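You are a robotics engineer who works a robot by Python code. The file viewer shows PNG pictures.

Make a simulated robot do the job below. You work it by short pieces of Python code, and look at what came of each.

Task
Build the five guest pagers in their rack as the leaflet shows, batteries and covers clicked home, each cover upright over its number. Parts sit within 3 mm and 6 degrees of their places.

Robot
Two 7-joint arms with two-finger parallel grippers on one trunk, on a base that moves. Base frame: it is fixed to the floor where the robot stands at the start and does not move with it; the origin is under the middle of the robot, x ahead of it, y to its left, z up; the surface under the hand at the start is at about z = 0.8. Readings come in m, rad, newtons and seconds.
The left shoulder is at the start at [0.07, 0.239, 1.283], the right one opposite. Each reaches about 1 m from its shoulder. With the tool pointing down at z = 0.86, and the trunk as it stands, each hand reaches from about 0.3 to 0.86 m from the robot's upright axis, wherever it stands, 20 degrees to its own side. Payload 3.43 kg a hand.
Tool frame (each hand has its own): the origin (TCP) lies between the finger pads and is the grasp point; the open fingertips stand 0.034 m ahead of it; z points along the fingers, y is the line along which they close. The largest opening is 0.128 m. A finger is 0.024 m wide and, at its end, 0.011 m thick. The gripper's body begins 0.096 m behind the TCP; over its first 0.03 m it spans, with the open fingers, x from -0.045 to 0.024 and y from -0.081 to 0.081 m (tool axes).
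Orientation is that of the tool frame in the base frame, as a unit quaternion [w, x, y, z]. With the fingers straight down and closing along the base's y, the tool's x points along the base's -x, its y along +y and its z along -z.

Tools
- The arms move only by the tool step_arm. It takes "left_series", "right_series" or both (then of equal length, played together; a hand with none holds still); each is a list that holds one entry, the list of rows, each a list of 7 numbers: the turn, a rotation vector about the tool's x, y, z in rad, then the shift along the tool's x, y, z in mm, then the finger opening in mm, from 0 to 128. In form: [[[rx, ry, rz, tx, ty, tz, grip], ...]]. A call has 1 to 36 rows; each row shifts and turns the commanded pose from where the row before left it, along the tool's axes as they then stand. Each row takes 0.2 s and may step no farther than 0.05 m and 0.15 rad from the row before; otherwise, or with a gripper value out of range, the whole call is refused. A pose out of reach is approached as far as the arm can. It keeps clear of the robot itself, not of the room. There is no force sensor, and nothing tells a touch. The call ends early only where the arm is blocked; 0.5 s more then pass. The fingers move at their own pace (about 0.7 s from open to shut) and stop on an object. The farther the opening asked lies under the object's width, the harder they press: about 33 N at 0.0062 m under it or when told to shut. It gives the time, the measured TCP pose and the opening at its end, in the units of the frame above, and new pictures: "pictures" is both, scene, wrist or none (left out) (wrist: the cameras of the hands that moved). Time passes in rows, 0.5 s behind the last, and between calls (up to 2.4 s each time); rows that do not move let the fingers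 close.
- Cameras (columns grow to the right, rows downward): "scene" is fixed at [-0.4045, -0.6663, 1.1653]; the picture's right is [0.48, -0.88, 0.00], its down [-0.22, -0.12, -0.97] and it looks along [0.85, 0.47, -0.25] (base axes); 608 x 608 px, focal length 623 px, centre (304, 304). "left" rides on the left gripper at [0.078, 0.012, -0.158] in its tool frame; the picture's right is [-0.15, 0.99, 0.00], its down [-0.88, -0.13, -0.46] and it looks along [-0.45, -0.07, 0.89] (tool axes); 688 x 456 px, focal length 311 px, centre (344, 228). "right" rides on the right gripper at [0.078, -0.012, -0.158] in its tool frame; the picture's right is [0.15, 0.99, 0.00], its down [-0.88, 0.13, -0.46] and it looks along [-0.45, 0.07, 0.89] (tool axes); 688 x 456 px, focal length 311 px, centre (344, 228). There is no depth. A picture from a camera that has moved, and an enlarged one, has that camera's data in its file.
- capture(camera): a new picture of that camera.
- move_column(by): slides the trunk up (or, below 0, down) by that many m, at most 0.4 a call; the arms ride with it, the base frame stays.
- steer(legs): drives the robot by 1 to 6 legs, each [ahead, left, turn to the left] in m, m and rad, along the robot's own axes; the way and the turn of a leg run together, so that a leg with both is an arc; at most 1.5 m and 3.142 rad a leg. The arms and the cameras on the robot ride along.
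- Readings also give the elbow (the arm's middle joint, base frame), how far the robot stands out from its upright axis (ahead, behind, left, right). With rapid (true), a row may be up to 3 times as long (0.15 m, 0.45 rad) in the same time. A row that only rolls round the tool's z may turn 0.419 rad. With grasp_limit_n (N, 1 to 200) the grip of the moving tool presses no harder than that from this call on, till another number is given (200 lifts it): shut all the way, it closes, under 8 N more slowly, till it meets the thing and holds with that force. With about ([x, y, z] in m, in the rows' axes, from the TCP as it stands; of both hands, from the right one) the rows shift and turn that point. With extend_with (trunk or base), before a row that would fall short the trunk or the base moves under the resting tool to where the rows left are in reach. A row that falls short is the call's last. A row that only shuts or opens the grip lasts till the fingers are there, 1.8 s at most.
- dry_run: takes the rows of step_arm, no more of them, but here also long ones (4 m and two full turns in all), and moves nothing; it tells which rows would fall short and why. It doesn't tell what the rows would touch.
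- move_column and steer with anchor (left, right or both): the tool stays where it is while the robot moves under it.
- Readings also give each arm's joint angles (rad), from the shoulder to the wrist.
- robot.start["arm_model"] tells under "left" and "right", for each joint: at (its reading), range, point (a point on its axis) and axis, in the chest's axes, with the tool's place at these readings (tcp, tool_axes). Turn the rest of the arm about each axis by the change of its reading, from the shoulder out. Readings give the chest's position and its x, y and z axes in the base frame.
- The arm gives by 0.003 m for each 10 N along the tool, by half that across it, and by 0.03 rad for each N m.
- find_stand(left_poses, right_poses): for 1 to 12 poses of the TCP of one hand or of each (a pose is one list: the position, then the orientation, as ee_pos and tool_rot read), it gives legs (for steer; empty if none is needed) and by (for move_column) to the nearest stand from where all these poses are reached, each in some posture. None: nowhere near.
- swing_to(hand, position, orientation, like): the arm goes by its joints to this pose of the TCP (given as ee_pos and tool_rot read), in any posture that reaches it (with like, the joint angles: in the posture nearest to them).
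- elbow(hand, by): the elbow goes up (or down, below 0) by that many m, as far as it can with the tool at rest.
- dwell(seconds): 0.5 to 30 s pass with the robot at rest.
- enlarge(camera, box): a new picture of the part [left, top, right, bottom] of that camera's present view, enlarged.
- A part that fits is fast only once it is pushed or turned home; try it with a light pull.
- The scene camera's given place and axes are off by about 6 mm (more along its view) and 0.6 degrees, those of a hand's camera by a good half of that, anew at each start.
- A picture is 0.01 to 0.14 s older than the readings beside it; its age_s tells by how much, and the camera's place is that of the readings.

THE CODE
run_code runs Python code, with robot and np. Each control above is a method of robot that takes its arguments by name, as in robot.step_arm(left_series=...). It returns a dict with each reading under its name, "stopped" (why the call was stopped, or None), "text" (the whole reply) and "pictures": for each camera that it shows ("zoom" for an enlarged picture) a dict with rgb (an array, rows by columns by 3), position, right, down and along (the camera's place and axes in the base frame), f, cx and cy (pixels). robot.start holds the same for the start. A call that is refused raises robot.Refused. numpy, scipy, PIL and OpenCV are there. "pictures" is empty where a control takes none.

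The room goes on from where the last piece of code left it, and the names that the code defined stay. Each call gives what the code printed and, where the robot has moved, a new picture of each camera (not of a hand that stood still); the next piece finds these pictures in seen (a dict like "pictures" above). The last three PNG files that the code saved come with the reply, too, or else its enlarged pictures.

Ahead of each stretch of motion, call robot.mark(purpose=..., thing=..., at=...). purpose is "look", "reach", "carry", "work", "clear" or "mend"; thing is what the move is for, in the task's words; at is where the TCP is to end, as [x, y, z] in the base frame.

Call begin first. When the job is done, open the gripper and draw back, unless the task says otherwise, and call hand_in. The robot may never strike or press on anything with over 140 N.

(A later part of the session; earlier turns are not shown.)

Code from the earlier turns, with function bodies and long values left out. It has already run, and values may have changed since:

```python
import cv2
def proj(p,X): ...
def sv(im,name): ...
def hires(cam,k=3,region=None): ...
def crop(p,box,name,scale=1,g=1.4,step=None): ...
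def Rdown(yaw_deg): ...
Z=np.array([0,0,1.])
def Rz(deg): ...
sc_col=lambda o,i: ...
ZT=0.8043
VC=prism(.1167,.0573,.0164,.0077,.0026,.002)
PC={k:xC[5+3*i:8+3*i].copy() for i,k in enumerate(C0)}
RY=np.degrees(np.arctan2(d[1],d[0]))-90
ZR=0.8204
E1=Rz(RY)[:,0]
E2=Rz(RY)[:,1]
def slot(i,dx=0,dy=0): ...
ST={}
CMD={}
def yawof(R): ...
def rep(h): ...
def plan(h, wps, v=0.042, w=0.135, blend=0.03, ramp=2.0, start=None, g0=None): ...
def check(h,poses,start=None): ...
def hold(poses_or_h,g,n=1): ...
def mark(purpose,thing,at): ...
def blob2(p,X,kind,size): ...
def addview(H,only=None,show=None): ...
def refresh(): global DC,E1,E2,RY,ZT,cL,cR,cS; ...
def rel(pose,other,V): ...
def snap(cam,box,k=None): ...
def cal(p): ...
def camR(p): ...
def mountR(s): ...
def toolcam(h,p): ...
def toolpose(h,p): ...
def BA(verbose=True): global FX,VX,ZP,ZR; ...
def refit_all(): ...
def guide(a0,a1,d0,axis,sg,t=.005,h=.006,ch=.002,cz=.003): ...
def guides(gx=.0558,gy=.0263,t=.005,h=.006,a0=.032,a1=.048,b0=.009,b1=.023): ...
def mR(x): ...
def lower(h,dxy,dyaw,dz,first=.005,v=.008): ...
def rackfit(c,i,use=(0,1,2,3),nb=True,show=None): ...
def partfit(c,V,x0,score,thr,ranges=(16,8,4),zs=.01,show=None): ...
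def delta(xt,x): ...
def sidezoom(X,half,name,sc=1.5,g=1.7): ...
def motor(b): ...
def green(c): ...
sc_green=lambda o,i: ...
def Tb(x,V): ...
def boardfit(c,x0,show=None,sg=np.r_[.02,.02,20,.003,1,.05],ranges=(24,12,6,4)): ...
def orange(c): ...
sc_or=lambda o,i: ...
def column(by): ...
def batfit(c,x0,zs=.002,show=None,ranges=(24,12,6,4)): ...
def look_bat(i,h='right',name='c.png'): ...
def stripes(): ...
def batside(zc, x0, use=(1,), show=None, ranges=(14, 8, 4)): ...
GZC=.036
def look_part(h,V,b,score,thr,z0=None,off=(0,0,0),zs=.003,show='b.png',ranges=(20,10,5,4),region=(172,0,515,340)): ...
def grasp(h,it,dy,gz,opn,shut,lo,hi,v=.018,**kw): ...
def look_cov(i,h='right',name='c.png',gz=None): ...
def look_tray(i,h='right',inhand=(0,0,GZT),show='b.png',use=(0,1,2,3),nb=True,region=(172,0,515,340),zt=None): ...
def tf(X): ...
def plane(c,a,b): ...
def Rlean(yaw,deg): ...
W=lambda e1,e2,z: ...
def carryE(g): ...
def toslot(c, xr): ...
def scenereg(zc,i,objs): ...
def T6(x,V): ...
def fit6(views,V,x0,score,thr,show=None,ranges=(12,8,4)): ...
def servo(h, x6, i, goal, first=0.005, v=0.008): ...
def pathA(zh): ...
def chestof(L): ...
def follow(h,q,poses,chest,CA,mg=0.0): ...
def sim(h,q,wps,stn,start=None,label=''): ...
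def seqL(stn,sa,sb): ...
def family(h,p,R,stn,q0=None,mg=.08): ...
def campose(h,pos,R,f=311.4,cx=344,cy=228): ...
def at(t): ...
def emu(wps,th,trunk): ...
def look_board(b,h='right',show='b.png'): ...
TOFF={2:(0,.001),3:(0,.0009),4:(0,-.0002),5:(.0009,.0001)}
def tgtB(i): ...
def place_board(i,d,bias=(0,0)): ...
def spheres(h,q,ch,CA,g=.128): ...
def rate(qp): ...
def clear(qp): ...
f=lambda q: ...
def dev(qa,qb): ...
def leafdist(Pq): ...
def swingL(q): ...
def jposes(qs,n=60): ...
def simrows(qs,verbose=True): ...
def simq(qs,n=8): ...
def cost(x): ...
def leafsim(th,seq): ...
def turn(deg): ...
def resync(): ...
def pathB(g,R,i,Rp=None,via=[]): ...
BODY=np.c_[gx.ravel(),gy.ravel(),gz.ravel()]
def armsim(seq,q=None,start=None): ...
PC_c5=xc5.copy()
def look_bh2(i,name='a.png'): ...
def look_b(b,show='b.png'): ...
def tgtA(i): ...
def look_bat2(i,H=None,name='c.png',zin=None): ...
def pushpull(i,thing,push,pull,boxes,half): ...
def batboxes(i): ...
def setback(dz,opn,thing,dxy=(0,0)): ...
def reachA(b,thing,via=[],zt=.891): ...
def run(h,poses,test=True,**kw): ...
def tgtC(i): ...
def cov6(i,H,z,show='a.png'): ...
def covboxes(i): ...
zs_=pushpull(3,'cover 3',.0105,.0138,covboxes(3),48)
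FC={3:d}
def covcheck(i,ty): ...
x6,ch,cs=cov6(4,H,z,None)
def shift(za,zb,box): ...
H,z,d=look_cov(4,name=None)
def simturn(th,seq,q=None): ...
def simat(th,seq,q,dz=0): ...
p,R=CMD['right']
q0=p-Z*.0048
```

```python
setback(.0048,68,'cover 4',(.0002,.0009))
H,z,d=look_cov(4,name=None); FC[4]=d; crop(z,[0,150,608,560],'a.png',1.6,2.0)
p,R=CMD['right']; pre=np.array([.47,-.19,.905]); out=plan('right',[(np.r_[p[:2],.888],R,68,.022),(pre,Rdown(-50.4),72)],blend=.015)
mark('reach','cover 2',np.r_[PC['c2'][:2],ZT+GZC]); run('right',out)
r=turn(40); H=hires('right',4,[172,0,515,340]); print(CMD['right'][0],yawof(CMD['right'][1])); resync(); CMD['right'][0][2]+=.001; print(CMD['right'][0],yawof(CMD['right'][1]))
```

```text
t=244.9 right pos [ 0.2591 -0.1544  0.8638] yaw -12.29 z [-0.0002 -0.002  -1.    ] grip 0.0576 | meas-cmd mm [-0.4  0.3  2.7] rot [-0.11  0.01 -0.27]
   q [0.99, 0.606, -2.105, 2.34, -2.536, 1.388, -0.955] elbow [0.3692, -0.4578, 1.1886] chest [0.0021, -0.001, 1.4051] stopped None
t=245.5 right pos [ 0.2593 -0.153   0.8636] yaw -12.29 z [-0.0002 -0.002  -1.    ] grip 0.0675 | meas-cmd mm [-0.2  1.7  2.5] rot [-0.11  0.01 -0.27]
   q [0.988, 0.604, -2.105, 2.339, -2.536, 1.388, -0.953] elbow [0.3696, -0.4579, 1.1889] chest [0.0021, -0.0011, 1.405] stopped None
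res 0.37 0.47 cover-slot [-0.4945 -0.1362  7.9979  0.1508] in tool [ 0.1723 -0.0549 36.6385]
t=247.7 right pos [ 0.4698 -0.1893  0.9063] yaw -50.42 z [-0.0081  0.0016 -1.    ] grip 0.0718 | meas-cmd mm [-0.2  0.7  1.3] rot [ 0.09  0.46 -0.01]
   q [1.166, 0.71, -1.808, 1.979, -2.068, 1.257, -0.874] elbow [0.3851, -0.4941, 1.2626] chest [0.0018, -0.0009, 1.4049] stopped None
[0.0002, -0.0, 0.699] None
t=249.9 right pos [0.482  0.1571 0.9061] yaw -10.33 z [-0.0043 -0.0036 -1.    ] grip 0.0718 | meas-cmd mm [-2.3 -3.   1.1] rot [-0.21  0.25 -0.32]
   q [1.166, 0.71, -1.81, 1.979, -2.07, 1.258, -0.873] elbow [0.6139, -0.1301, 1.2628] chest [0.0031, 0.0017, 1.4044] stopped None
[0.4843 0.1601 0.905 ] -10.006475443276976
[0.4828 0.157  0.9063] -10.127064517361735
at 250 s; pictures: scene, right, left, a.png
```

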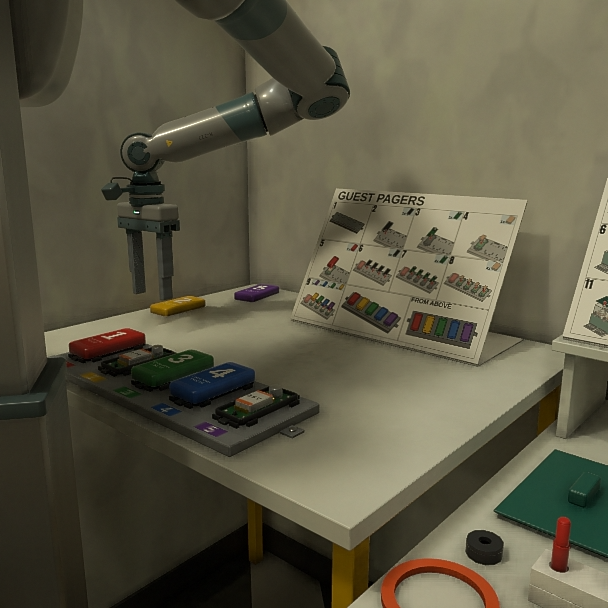

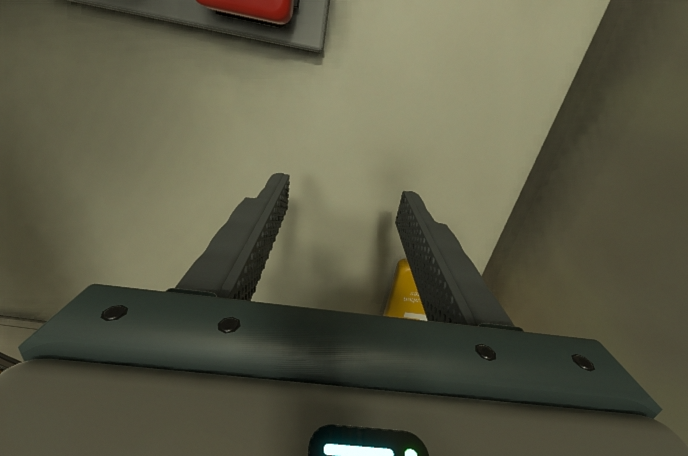

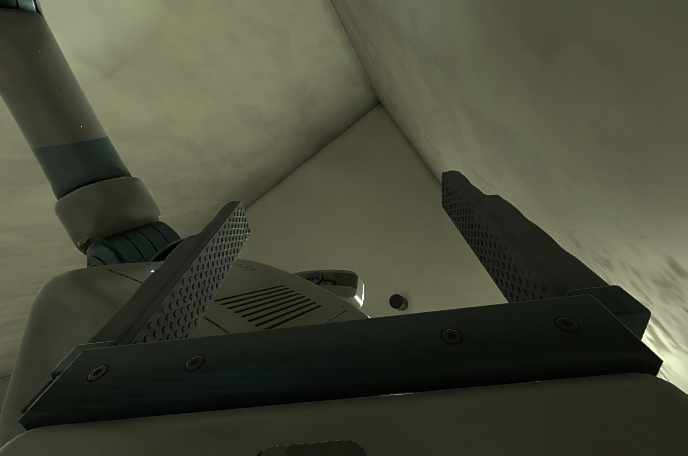

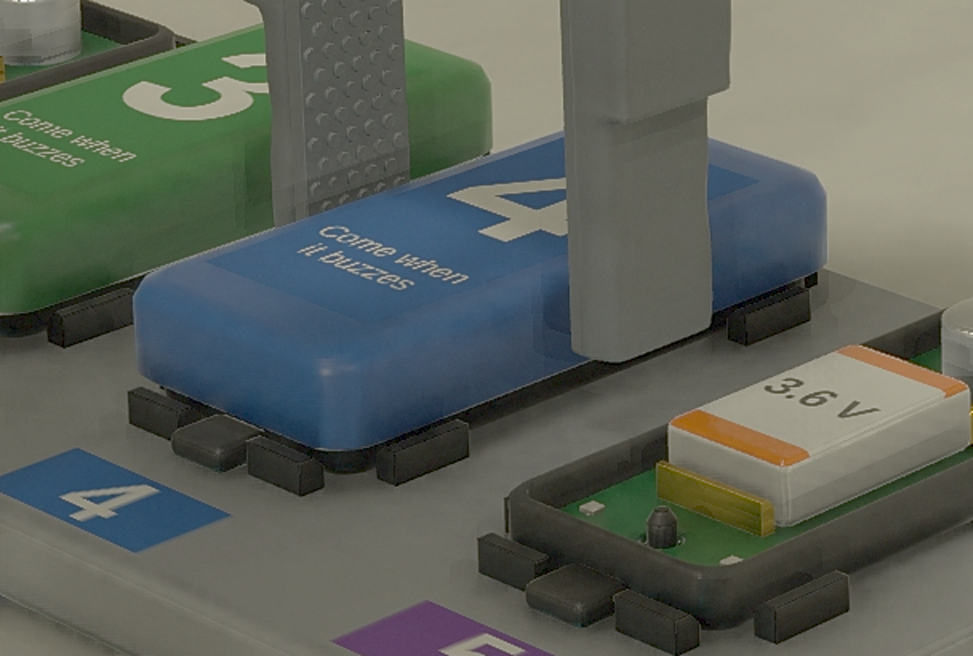

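```python
c=cal(H)
def bp(c,u,v,z):
    d=np.array(c['along'])+np.array(c['right'])*(u-c['cx'])/c['f']+np.array(c['down'])*(v-c['cy'])/c['f']; C=np.array(c['position']); return C+d*(z-C[2])/d[2]
print([tf(bp(c,4*u,4*v,ZT)) for u,v in((609,2),(484,273))])
b=PC['c2']; Rb=Rdown(b[2]); g=np.r_[b[:2],ZT+GZC]; t2=tgtC(2); Rp=Rdown(RY); g5=np.r_[PC_c5[:2],ZT+GZC]; R5=Rdown(PC_c5[2])
go=plan('right',[(g+Z*.046,Rb,72),(g+Z*.028,Rb,72,.02)],blend=.015)
print(check('right',go+plan('right',[(g,Rb,72),(np.r_[t2[:2],.893],Rp,47),(t2-Z*.028,Rp,47)],start=go[-1][:2])))
print(check('right',plan('right',[(g5+Z*.046,R5,72),(g5-Z*.002,R5,72,.02)])))
run('right',go); H,x,it,dy=look_part('right',VC,b,sc_col,.08)
```

```text
[array([0.292 , 0.4134, 0.8032]), array([0.521 , 0.415 , 0.8032])]
every row is in reach
every row is in reach
t=252.2 right pos [0.6358 0.2217 0.8674] yaw -10.91 z [-0.0064 -0.0034 -1.    ] grip 0.0718 | meas-cmd mm [ 0.1 -2.5  0.2] rot [-0.2   0.36 -0.46]
   q [1.171, 0.586, -1.74, 1.375, -1.841, 1.136, -1.375] elbow [0.6045, -0.0815, 1.2538] chest [0.0025, 0.0013, 1.4056] stopped None
fit [  0.6375   0.226  -10.4721   0.8052] res 0.27 in tool [-0.3036  3.2775 61.8047] dyaw 0.53
at 252 s; pictures: scene, right, b.png
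```

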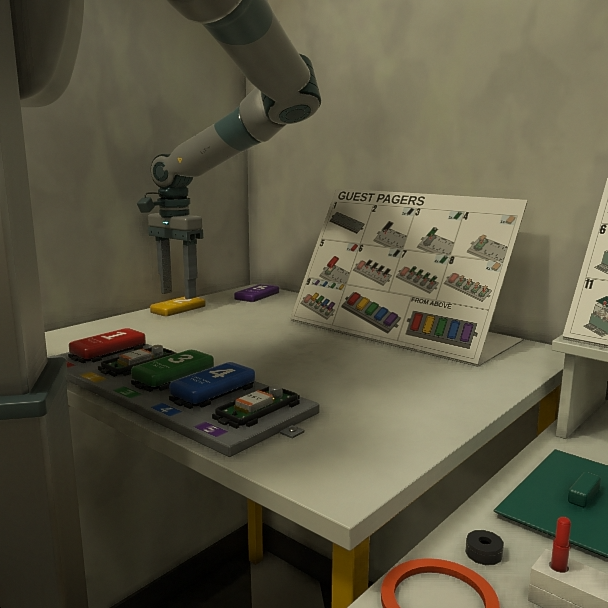

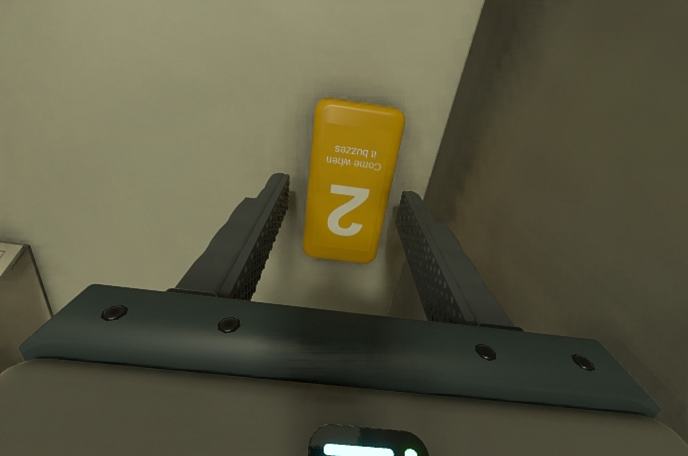

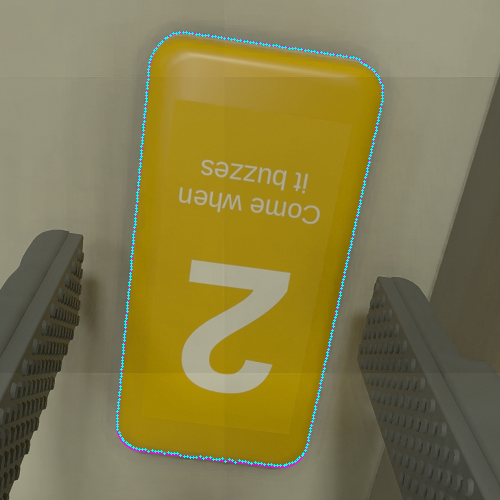

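```python
L=robot.capture(camera='left')['pictures']['left']; S=robot.capture(camera='scene')['pictures']['scene']; Sc=cal(dict(S,cam='scene'))
def ray(c,u,v): return np.array(c['along'])+np.array(c['right'])*(u-c['cx'])/c['f']+np.array(c['down'])*(v-c['cy'])/c['f']
a=ray(Sc,246.5,150); A_=np.array(Sc['position']); 
for uv in((381,105),(420,153),(440,178)):
    b_=ray(L,*uv); B_=np.array(L['position']); s=np.linalg.solve(np.c_[a[:2],-b_[:2]],(B_-A_)[:2]); print(tf(A_+a*s[0]),(B_+b_*s[1])[2])
# wall/ceiling line at the ceiling's height
b_=ray(L,381,105); s=np.linalg.solve(np.c_[a[:2],-b_[:2]],(B_-A_)[:2]); zc=(B_+b_*s[1])[2]
print([tf(B_+ray(L,*uv)*(zc-B_[2])/ray(L,*uv)[2]) for uv in((331,0),(246,207))])
z=sidezoom(np.r_[PC['c2'][:2],.93],60,'a.png',1.5,1.5)
```

```text
[0.8788 0.4431 1.1453] 2.7338015105174467
[1.0473 0.6182 1.1427] 4.492676040765021
[1.3676 0.9513 1.1377] 7.88461039936489
[array([1.6429, 0.5652, 2.7338]), array([ 0.8989, -0.6028,  2.7338])]
at 252 s; pictures: a.png
```

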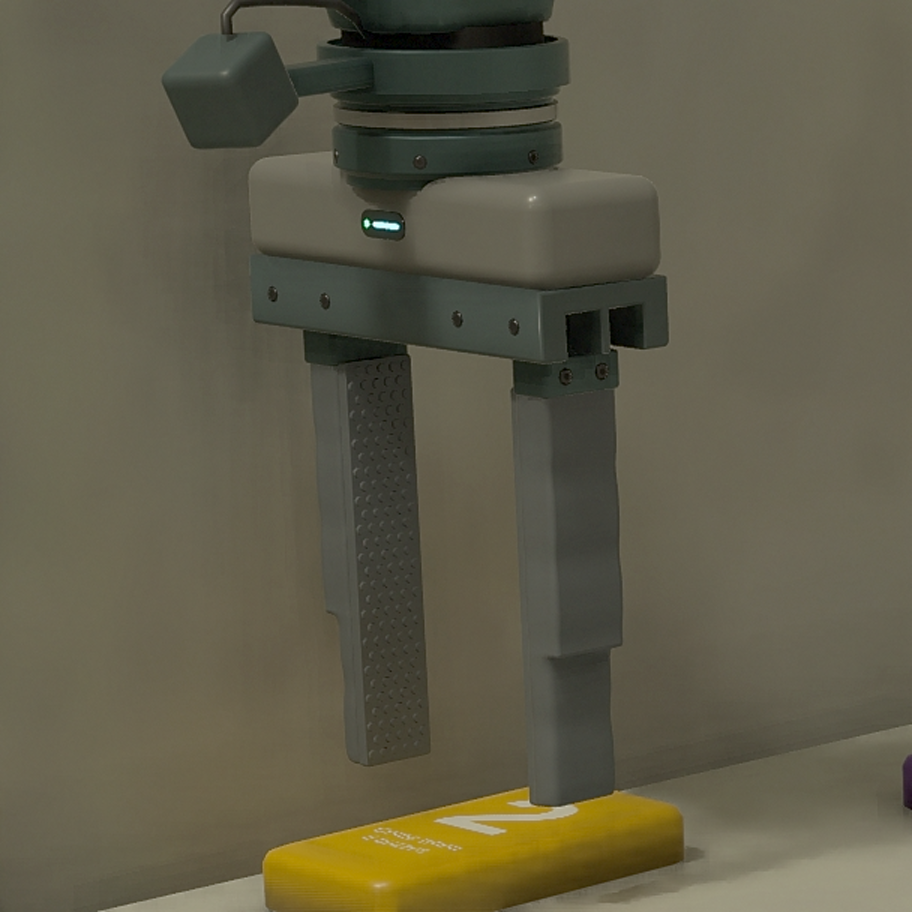

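```python
it[2]=.0634
g,R2=grasp('right',it,dy,GZC,72,47,.053,.06)
tg=tgtC(2)+E2*.0003; Rp=Rdown(RY+.3)
cy=plan('right',[(np.r_[g[:2],.885]-E2*.008,R2,47,.025),(np.r_[tg[:2],.894],Rp,47),(tg,Rp,47,.015)],blend=.016)
armsim([('carry',cy)])
mark('carry','cover 2',tg-Z*.017); run('right',cy)
H,z,d,x6=covcheck(2,TOFF[2])
```

```text
t=253.9 right pos [0.6364 0.2251 0.8401] yaw -10.33 z [-0.0083 -0.0033 -1.    ] grip 0.0576 | meas-cmd mm [-0.2 -2.2  0.3] rot [-0.19  0.48 -0.42]
   q [1.133, 0.552, -1.742, 1.3, -1.845, 1.1, -1.415] elbow [0.597, -0.0668, 1.2388] chest [0.0026, 0.0015, 1.4056] stopped None
  carry err 0 forearm, body, wrist, camera to leaflet; back; wall [0.198 0.217 0.257 0.319 0.257 0.021] q [ 0.85  0.72 -1.95  2.41 -2.57  1.48 -0.38]
t=257.1 right pos [0.2963 0.0242 0.8805] yaw -12.17 z [-0.0026 -0.0058 -1.    ] grip 0.0576 | meas-cmd mm [-1.4  1.2  1.4] rot [-0.33  0.15 -0.15]
   q [0.852, 0.709, -1.948, 2.417, -2.56, 1.499, -0.367] elbow [0.5666, -0.1749, 1.172] chest [0.0017, 0.0004, 1.4058] stopped None
res 0.21 0.23 cover-slot [-1.2458  1.2989 27.4744  0.0133] in tool [-0.9702 -0.0196 35.2039]
pose mm [-1.147   1.6216 26.8406] roll pitch yaw [ 1.9016 -0.1456  0.0255] res 0.57
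pose mm [ -8.1128 -10.0386  30.8061] roll pitch yaw [0.5997 0.241  0.9089] res 0.19
at 257 s; pictures: scene, right, a.png, b.png
```

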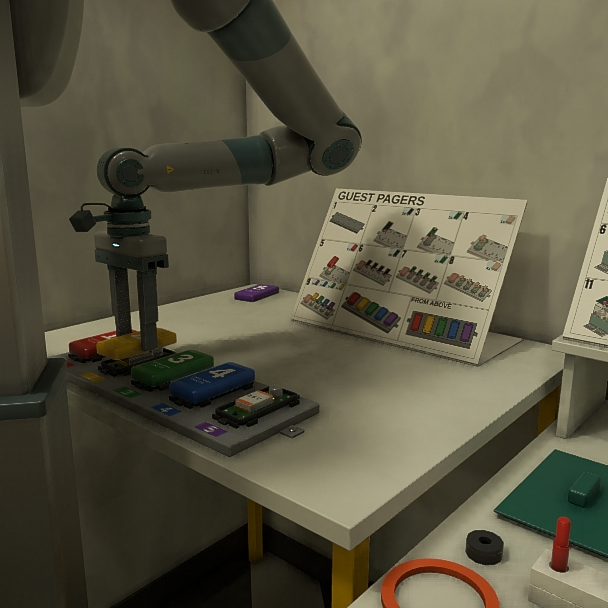

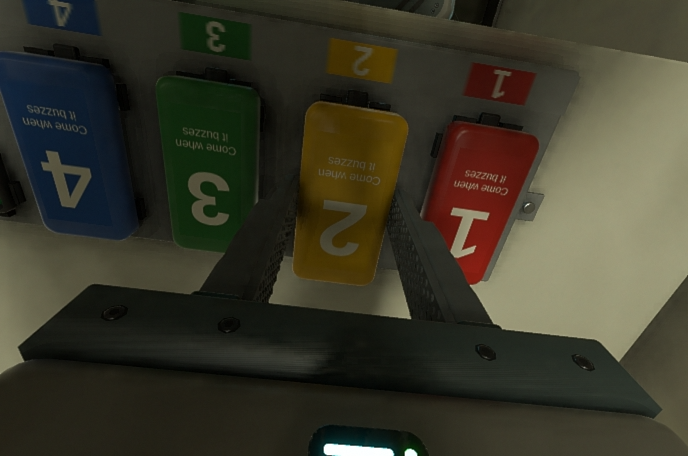

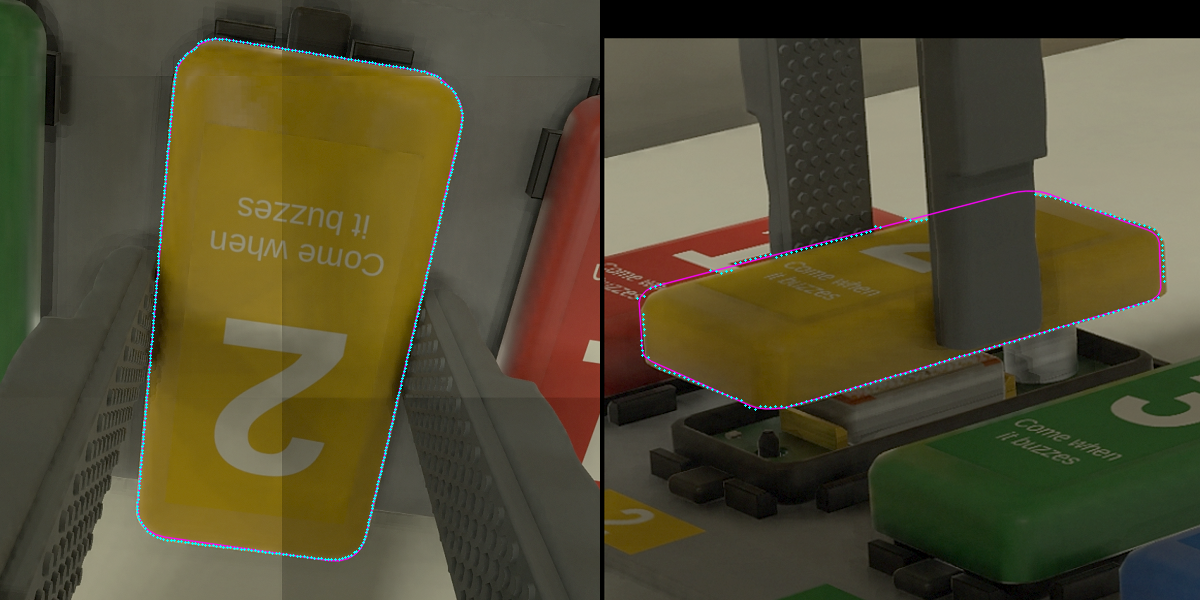

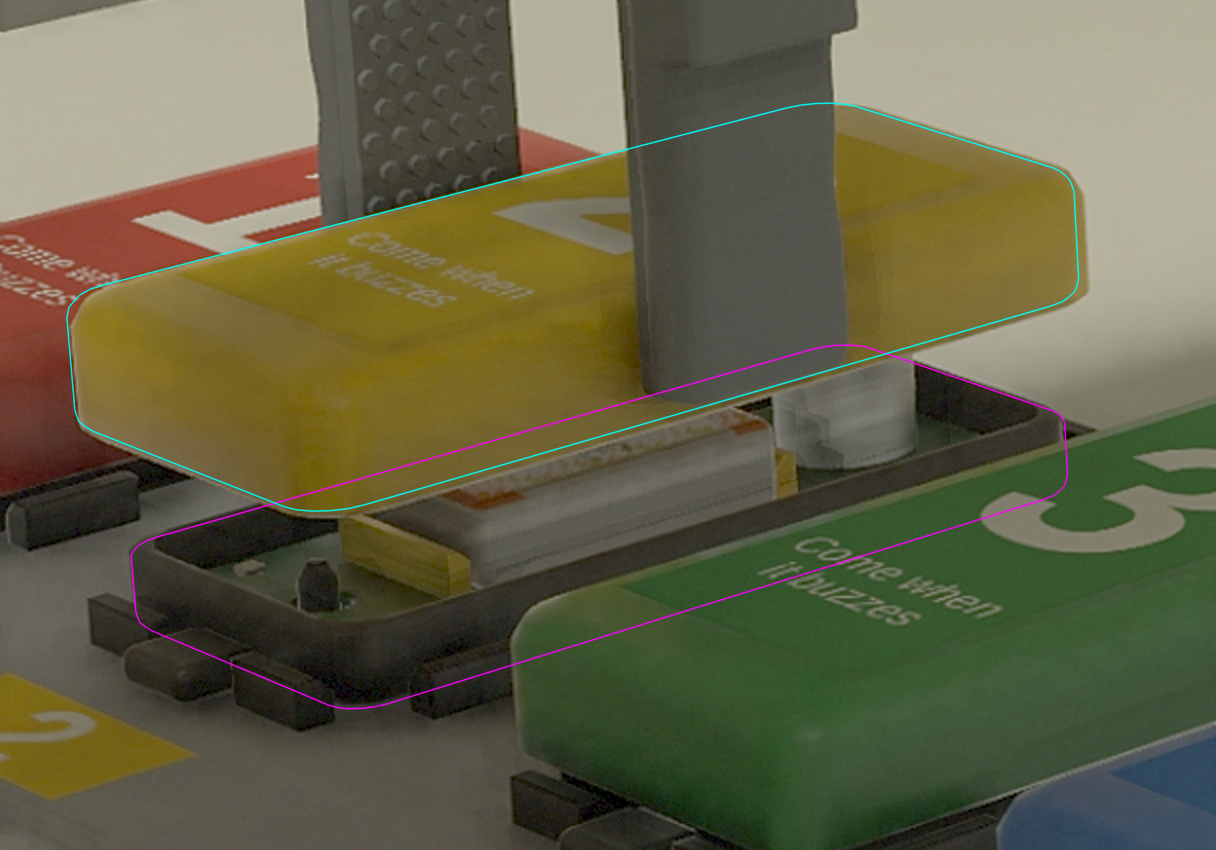

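```python
run('right',lower('right',(.0006,-.0002),0,.0194))
H,z,d=look_cov(2,name=None); x6,ch,cs=cov6(2,H,z,None)
assert x6[2]<.0087 and abs(x6[4])<1, 'not down'
zs_=pushpull(2,'cover 2',.0108,.0135,covboxes(2),48)
H,z,d=look_cov(2,name=None)
sv(np.vstack([crop(q,[0,320,608,520],None,2,2.2) for q in zs_]),'a.png')
```

```text
t=259.1 right pos [0.296  0.0238 0.8611] yaw -12.29 z [-0.0046 -0.0055 -1.    ] grip 0.0576 | meas-cmd mm [-2.2  1.1  1.4] rot [-0.32  0.26 -0.27]
   q [0.827, 0.709, -1.957, 2.368, -2.592, 1.459, -0.386] elbow [0.5573, -0.1781, 1.1578] chest [0.0013, 0.0004, 1.4059] stopped None
res 0.21 0.25 cover-slot [-0.5317  1.0554  5.774   0.0264] in tool [-0.9853 -0.0114 35.2964]
pose mm [-0.5844  1.051   6.0461] roll pitch yaw [0.212  0.4341 0.0836] res 0.42
t=260.4 right pos [0.2957 0.0243 0.8612] yaw -12.17 z [-0.0064 -0.0033 -1.    ] grip 0.0576 | meas-cmd mm [-2.5  1.6 12.3] rot [-0.19  0.37 -0.15]
   q [0.827, 0.71, -1.955, 2.365, -2.588, 1.454, -0.393] elbow [0.5586, -0.1804, 1.1632] chest [-0.0006, -0.0008, 1.4056] stopped None
t=262.1 right pos [0.2971 0.023  0.8625] yaw -12.29 z [-0.0046 -0.0055 -1.    ] grip 0.0573 | meas-cmd mm [-1.1  0.3  0.1] rot [-0.32  0.26 -0.27]
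   q [0.838, 0.707, -1.967, 2.374, -2.585, 1.459, -0.377] elbow [0.5624, -0.1774, 1.1656] chest [0.0017, 0.0008, 1.4045] stopped None
  cover text: pushed up 0.50 side -0.89 (0.83); pulled up 1.56 side -0.01 (0.83)
  tray tab: pushed up -0.16 side 0.12 (0.89); pulled up 0.80 side 1.03 (0.90)
  tray side: pushed up 0.80 side -2.11 (0.56); pulled up 0.03 side 0.06 (0.59)
res 0.13 0.29 cover-slot [-0.0202  1.3249  6.7769  0.0036] in tool [-0.9727  0.0072 35.2387]
at 262 s; pictures: scene, right, c.png, a.png
```

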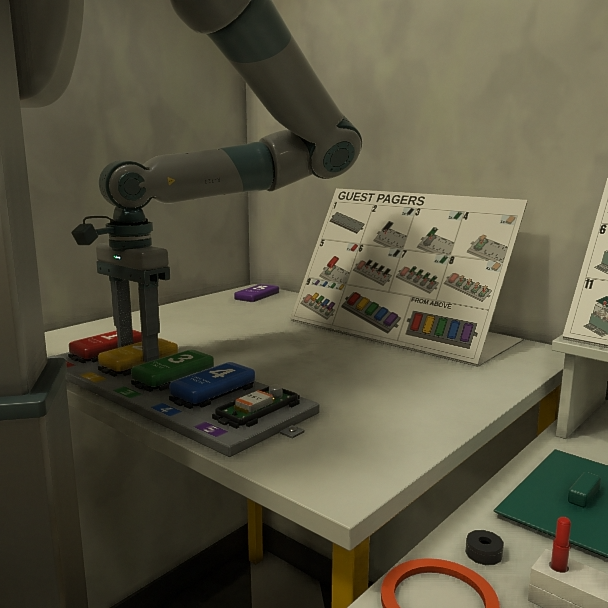

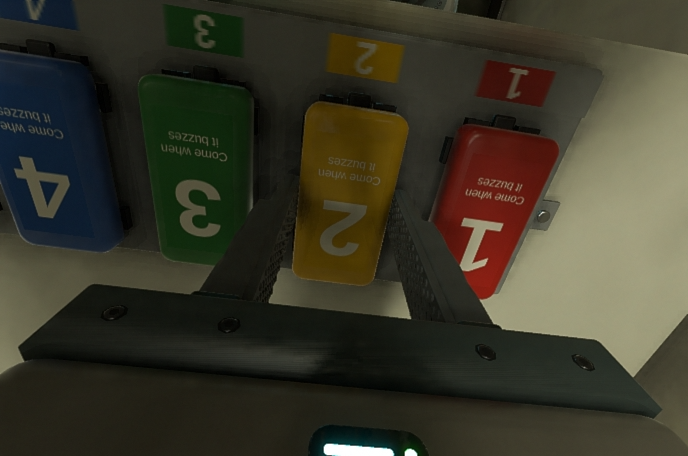

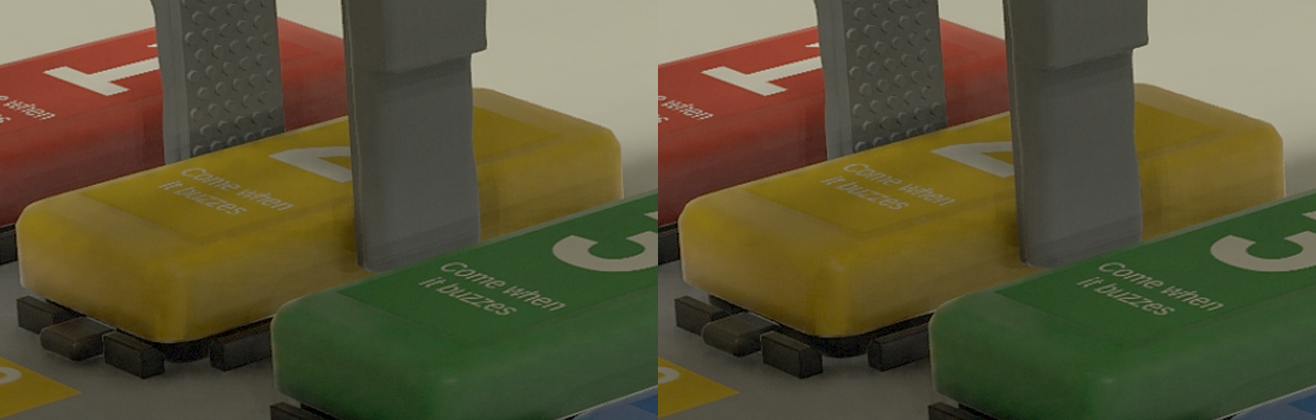

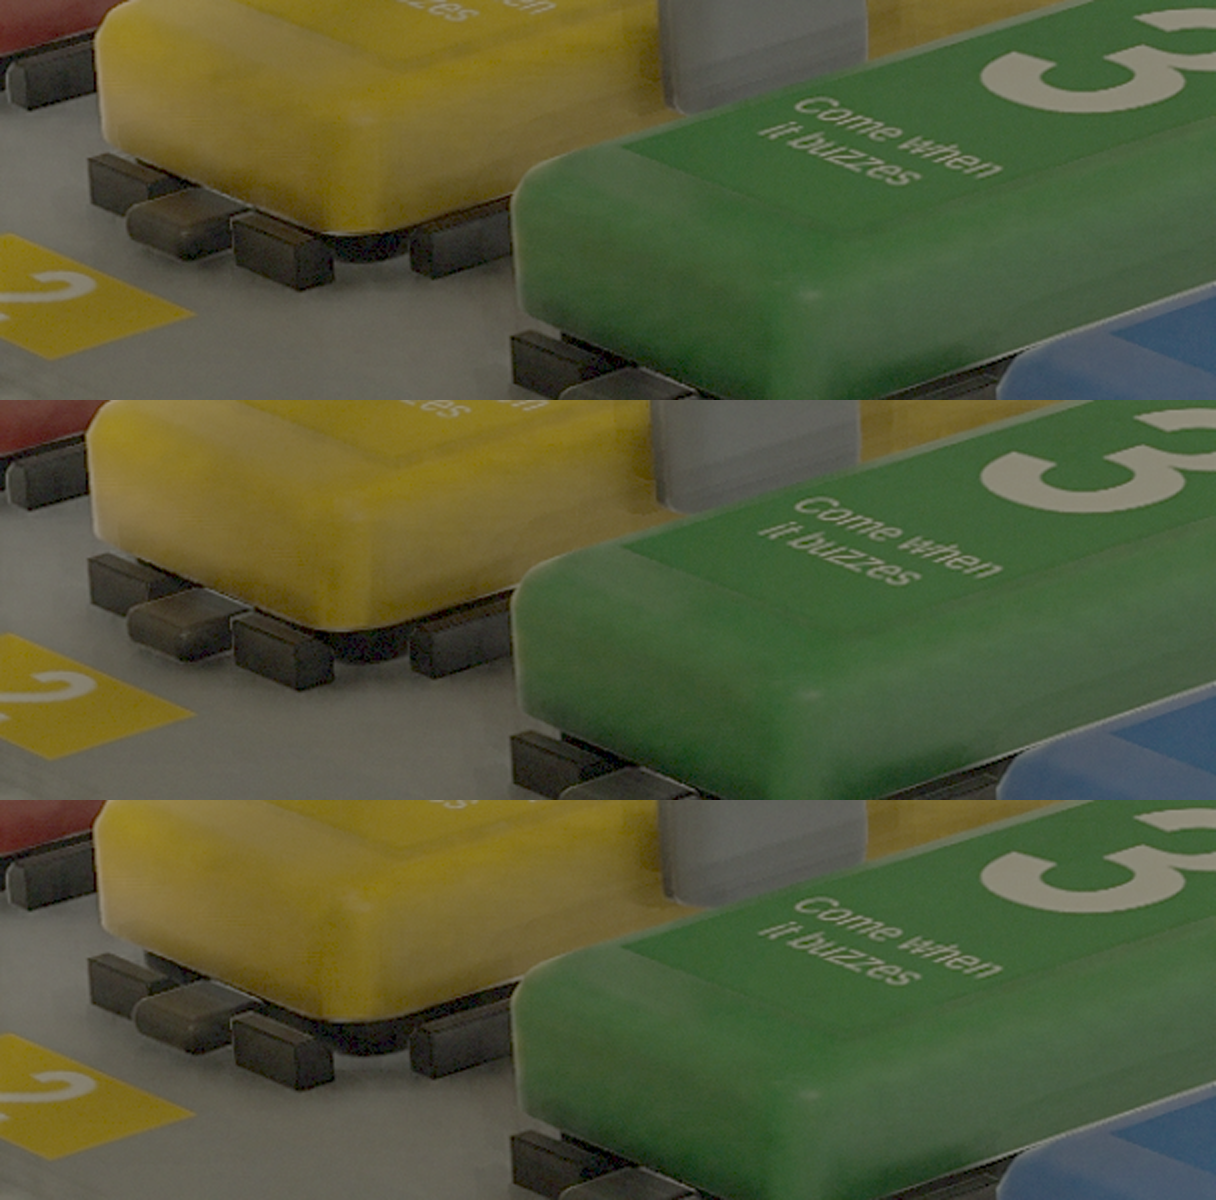

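```python
p,R=CMD['right']; run('right',plan('right',[(p+Z*.002,R,47,.004)]),test=False)
z3=sidezoom(slot(2)+Z*(ZR+.02),48,None); cz=cal(dict(z3,cam='scene'))
for nm,(P,r) in covboxes(2).items():
    u,v=proj(cz,P); print(nm,shift(zs_[1],z3,[u-r,v-r,u+r,v+r])[0]/3.7)
sv(np.vstack([crop(q,[0,300,608,520],None,2,2.2) for q in (zs_[1],z3)]),'a.png')
H,z,d=look_cov(2,name=None)
```

```text
t=263.0 right pos [0.2967 0.0241 0.8639] yaw -12.29 z [-0.0046 -0.0055 -1.    ] grip 0.0573 | meas-cmd mm [-1.5  1.4 -0.5] rot [-0.32  0.26 -0.27]
   q [0.84, 0.707, -1.965, 2.381, -2.583, 1.464, -0.375] elbow [0.5629, -0.1755, 1.1628] chest [0.0016, 0.0006, 1.4045] stopped None
cover text [ 0.3333 -3.058 ]
tray tab [ 2.0505 -2.3272]
tray side [-0.6619 -0.1634]
res 0.23 0.28 cover-slot [-0.545   0.4302 10.9804 -0.0058] in tool [-0.9717 -0.0018 35.2635]
at 263 s; pictures: scene, a.png
```

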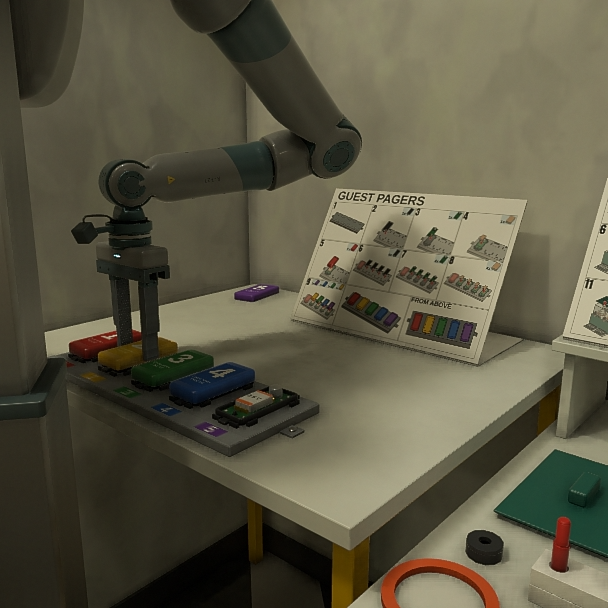

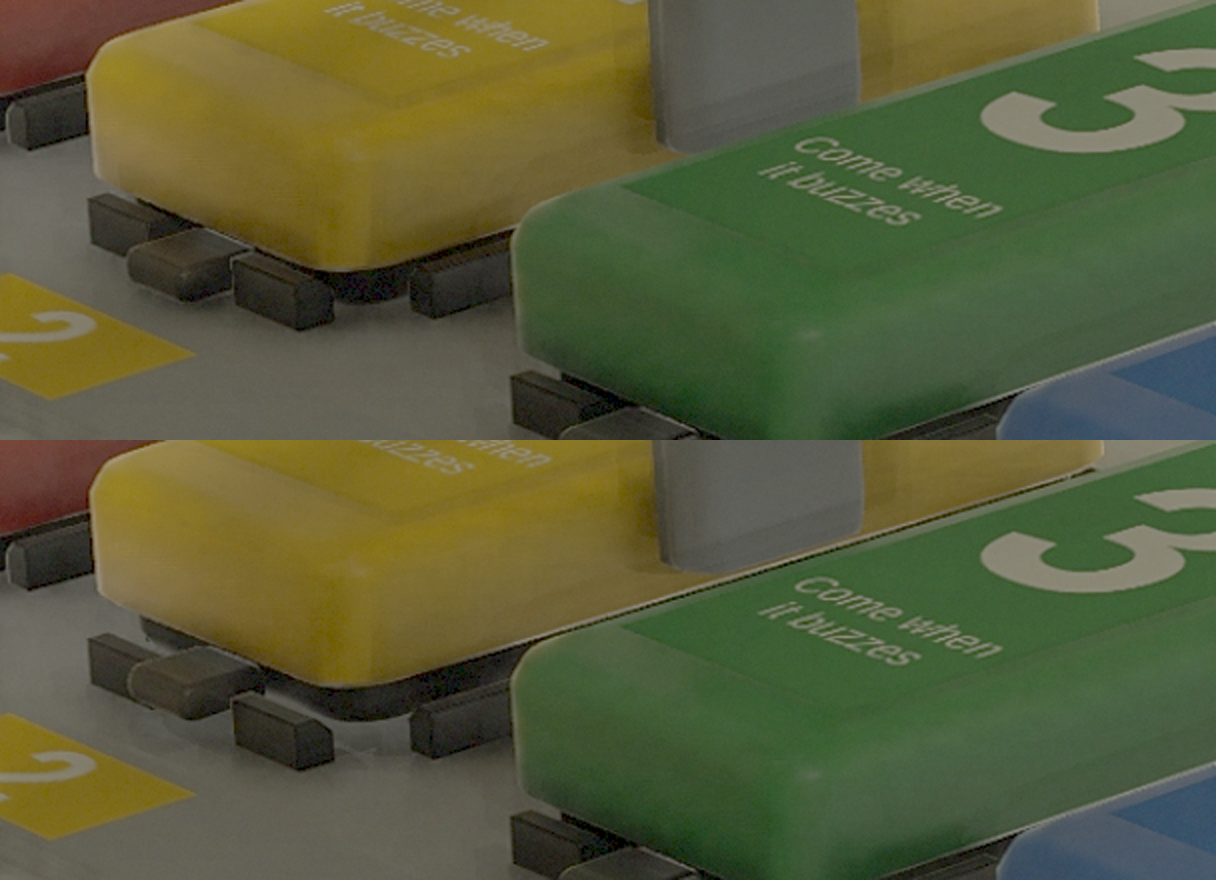

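```python
setback(.0038,68,'cover 2',(.0002,-.0002))
H,z,d=look_cov(2,name=None); FC[2]=d; crop(z,[0,150,608,560],'a.png',1.6,2.0)
b=PC_c5; p,R=CMD['right']; Rb=Rdown(b[2]); g=np.r_[b[:2],ZT+GZC]
go=plan('right',[(np.r_[p[:2],.892],R,68,.022),(np.r_[(p+E1*.12+E2*.04)[:2],.896],R,72),(g+Z*.046,Rb,72),(g+Z*.028,Rb,72,.02)],blend=.014)
armsim([('go',go),('dn',plan('right',[(g,Rb,72)],start=go[-1][:2]))])
print(check('right',go+plan('right',[(g+E1*.003-Z*.002,Rb,72)],start=go[-1][:2])))
mark('reach','cover 5',g); run('right',go)
H,x,it,dy=look_part('right',VC,b,sc_col,.08)
```

```text
t=263.7 right pos [0.2968 0.0231 0.8611] yaw -12.29 z [-0.0044 -0.0035 -1.    ] grip 0.0573 | meas-cmd mm [-1.6  0.7  0.5] rot [-0.2   0.25 -0.27]
   q [0.836, 0.709, -1.967, 2.374, -2.59, 1.459, -0.379] elbow [0.5629, -0.175, 1.1616] chest [0.0015, 0.0005, 1.4046] stopped None
t=264.3 right pos [0.297  0.022  0.8603] yaw -12.29 z [-0.0044 -0.0035 -1.    ] grip 0.0676 | meas-cmd mm [-1.4 -0.4 -0.3] rot [-0.2   0.25 -0.27]
   q [0.834, 0.709, -1.967, 2.368, -2.592, 1.454, -0.38] elbow [0.5601, -0.1784, 1.1648] chest [0.0017, 0.0006, 1.4045] stopped None
res 0.13 0.23 cover-slot [-0.0216  0.8559  6.1574  0.0076] in tool [-0.7796  0.2486 33.4404]
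  go err 0 forearm, body, wrist, camera to leaflet; back; wall [0.132 0.1   0.138 0.171 0.046 0.059] q [ 1.18  0.52 -1.74  0.63 -1.47  1.09 -2.27]
  dn err 0 forearm, body, wrist, camera to leaflet; back; wall [0.131 0.14  0.159 0.166 0.046 0.059] q [ 1.13  0.45 -1.71  0.45 -1.44  1.07 -2.38]
every row is in reach
t=268.9 right pos [0.8276 0.1369 0.8649] yaw -3.90 z [-0.0062 -0.0058 -1.    ] grip 0.0716 | meas-cmd mm [-1.2 -3.1 -2.3] rot [-0.33  0.35 -0.33]
   q [1.182, 0.557, -1.712, 0.696, -1.52, 1.101, -2.224] elbow [0.6037, -0.0657, 1.2562] chest [0.0035, 0.0007, 1.4045] stopped None
fit [ 0.8302  0.1404 -2.0888  0.8036] res 0.15 in tool [-0.7178  2.9449 61.0812] dyaw 1.74
at 269 s; pictures: scene, right, a.png, b.png
```

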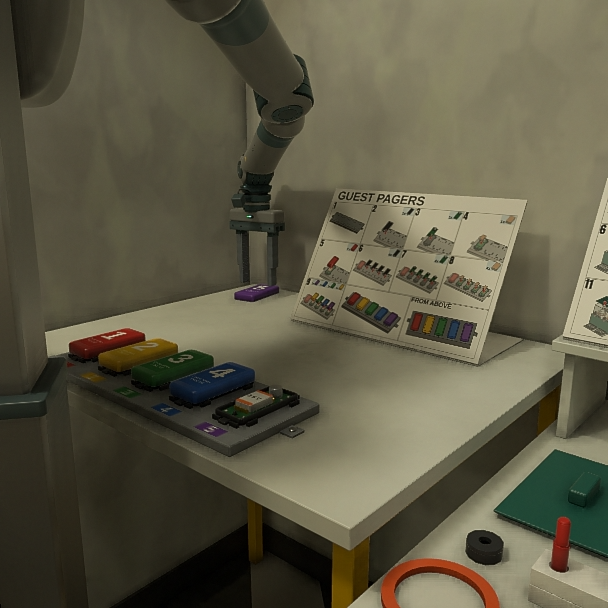

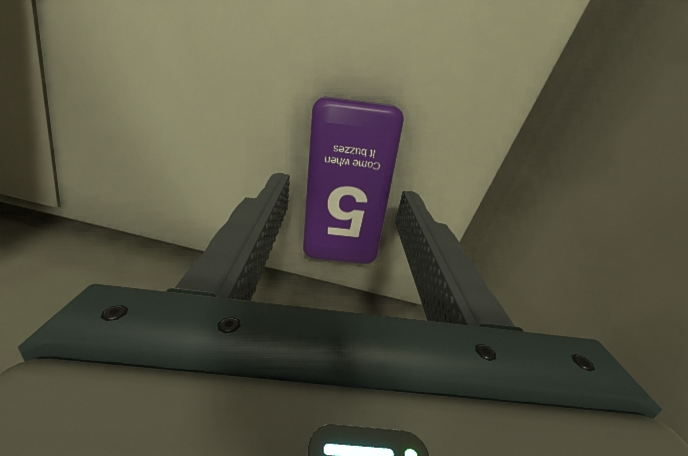

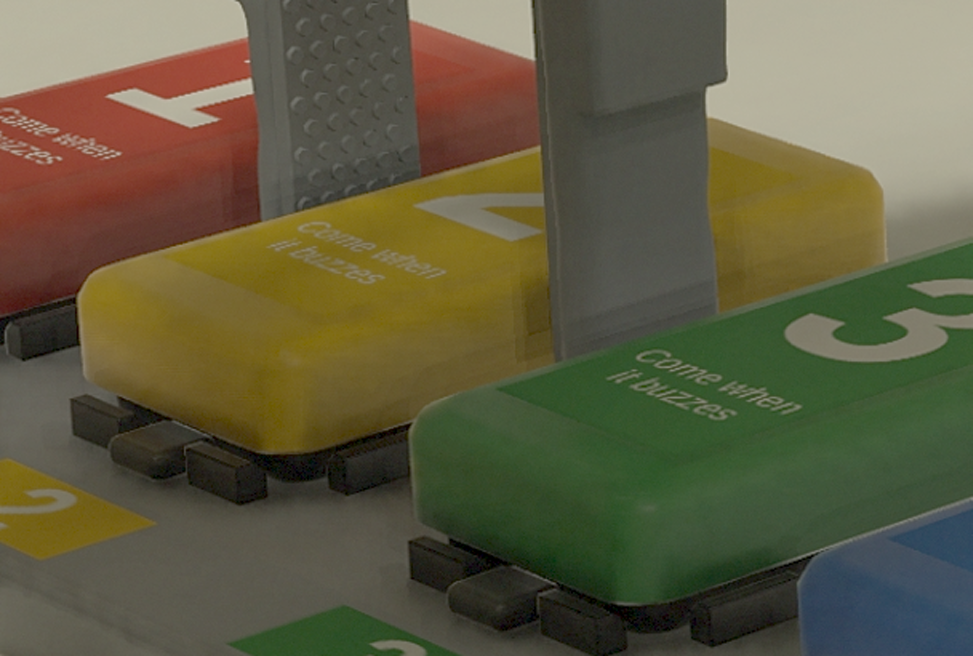

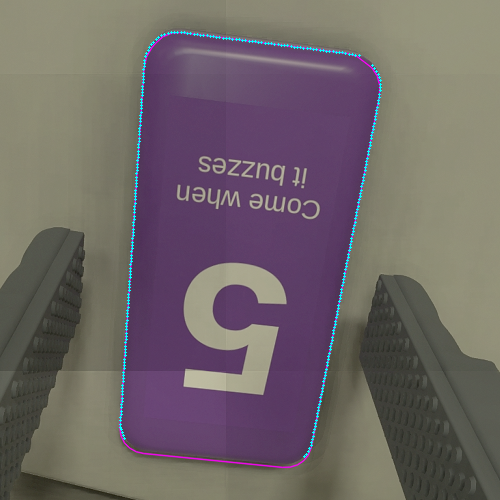

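```python
it[2]=.0614
g,R2=grasp('right',it,dy,GZC,72,47,.053,.06)
pre=np.array([.405,.002,.902]); cy=plan('right',[(np.r_[g[:2],.880]-E1*.012-E2*.005,R2,47,.025),(pre,Rdown(RY+40.3),47)],blend=.02)
armsim([('carry',cy)])
mark('carry','cover 5',tgtC(5)-Z*.017); run('right',cy)
r=turn(-40); H=hires('right',4,[172,0,515,340]); print(CMD['right'][0],yawof(CMD['right'][1])); resync(); CMD['right'][0][2]+=.001; print(CMD['right'][0],yawof(CMD['right'][1]))
c=cal(H); xr,e=rackfit(c,5,use=(2,3)); 
```

```text
t=270.3 right pos [0.8279 0.1385 0.8398] yaw -2.18 z [-0.006   0.0001 -1.    ] grip 0.0576 | meas-cmd mm [-1.8 -4.4 -2. ] rot [ 0.01  0.34 -0.35]
   q [1.136, 0.49, -1.689, 0.553, -1.497, 1.077, -2.337] elbow [0.591, -0.0416, 1.2357] chest [0.0032, 0.0009, 1.4045] stopped None
  carry err 0 forearm, body, wrist, camera to leaflet; back; wall [0.131 0.1   0.134 0.168 0.046 0.056] q [ 1.09  0.95 -2.    2.36 -2.39  1.25 -1.32]
t=274.3 right pos [0.4039 0.0026 0.901 ] yaw 27.29 z [-0.0068 -0.0058 -1.    ] grip 0.0576 | meas-cmd mm [-1.1  0.6 -1. ] rot [-0.33  0.39 -0.68]
   q [1.087, 0.948, -2.011, 2.368, -2.398, 1.26, -1.295] elbow [0.6007, -0.2399, 1.2671] chest [0.0017, 0.0009, 1.4039] stopped None
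[-0.0041, -0.0009, 0.005] None
t=276.4 right pos [ 0.3121 -0.2575  0.9012] yaw -12.40 z [-0.0057  0.0026 -1.    ] grip 0.0576 | meas-cmd mm [ 3.7  0.7 -0.8] rot [ 0.15  0.33 -0.62]
   q [1.087, 0.948, -2.011, 2.37, -2.398, 1.258, -1.295] elbow [0.31, -0.5697, 1.2658] chest [0.0018, -0.0015, 1.4045] stopped None
[ 0.3084 -0.2582  0.902 ] -11.784189109553193
[ 0.3113 -0.2565  0.9015] -12.201704608784812
at 276 s; pictures: scene, right, left, 1113_zoom.png, 1114_zoom.png, 1115_zoom.png
```

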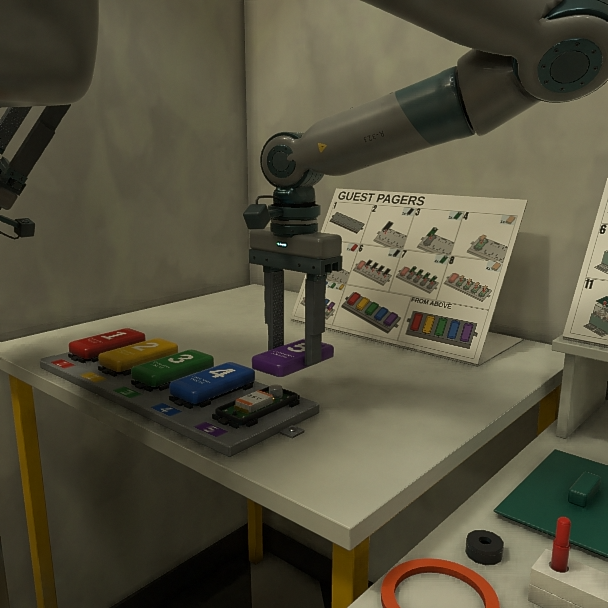

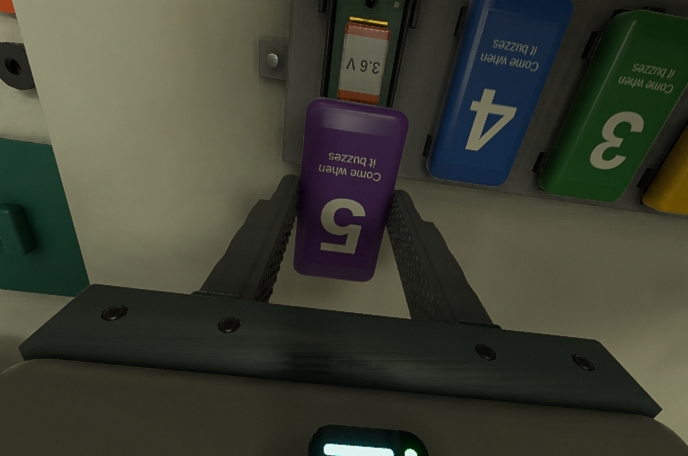

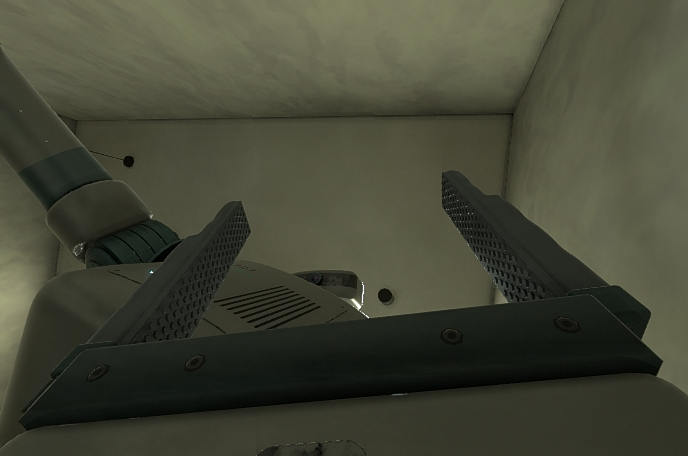

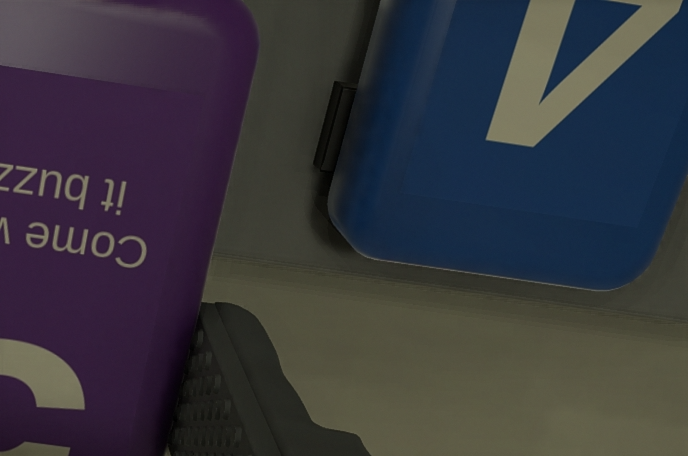

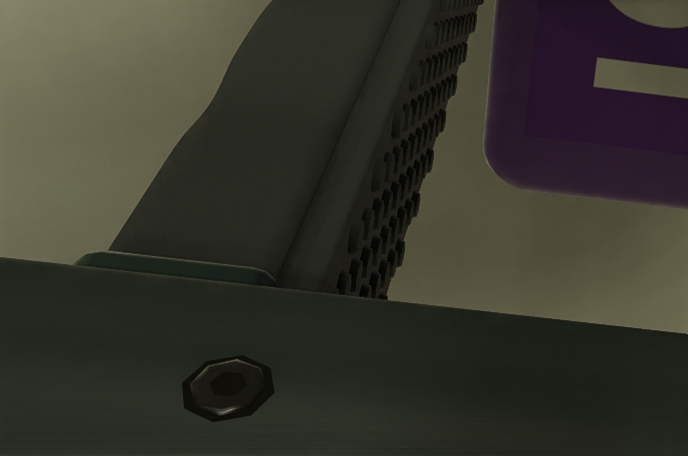

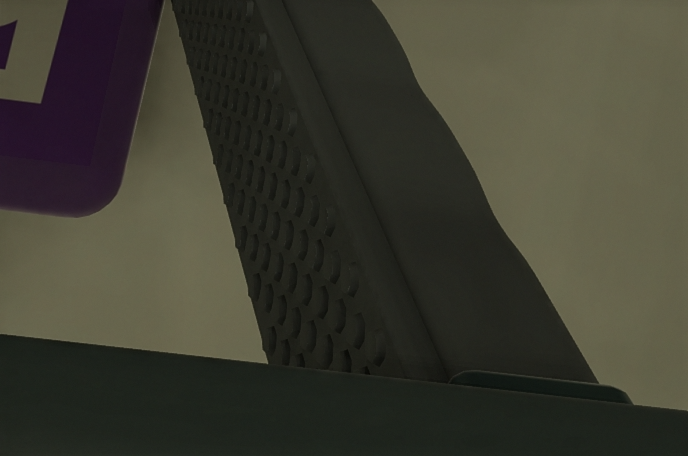

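```python
tg=slot(5,.0007,.0002)+Z*(ZR+GZC+.025); Rp=Rdown(RY+.15)
cy=plan('right',[(tg+Z*.004+E1*.012,Rp,47,.03),(tg,Rp,47,.015)],blend=.006); armsim([('carry',cy)])
run('right',cy); H,z,d,x6=covcheck(5,(0.0003,.0002))
```

```text
carry err 0 forearm, body, wrist, camera to leaflet; back; wall [0.388 0.331 0.347 0.448 0.48  0.563] q [ 0.93  0.91 -2.06  2.44 -2.61  1.33 -1.15]
t=278.0 right pos [ 0.2416 -0.2413  0.8807] yaw -12.40 z [-0.006   0.0006 -1.    ] grip 0.0576 | meas-cmd mm [1.1 0.7 0.6] rot [ 0.04  0.34 -0.23]
   q [0.92, 0.911, -2.047, 2.445, -2.613, 1.347, -1.15] elbow [0.2912, -0.5582, 1.2187] chest [0.0018, -0.001, 1.4045] stopped None
res 0.33 0.38 cover-slot [-0.1295  0.7651 26.4652 -0.0585] in tool [ 1.0972 -0.08   36.1664]
pose mm [-0.0748  1.0856 25.1802] roll pitch yaw [1.3876 0.3269 0.1461] res 0.67
pose mm [ 4.7905  4.3803 22.0883] roll pitch yaw [-0.5894  0.0801 -0.224 ] res 0.20
at 278 s; pictures: scene, right, a.png, b.png
```

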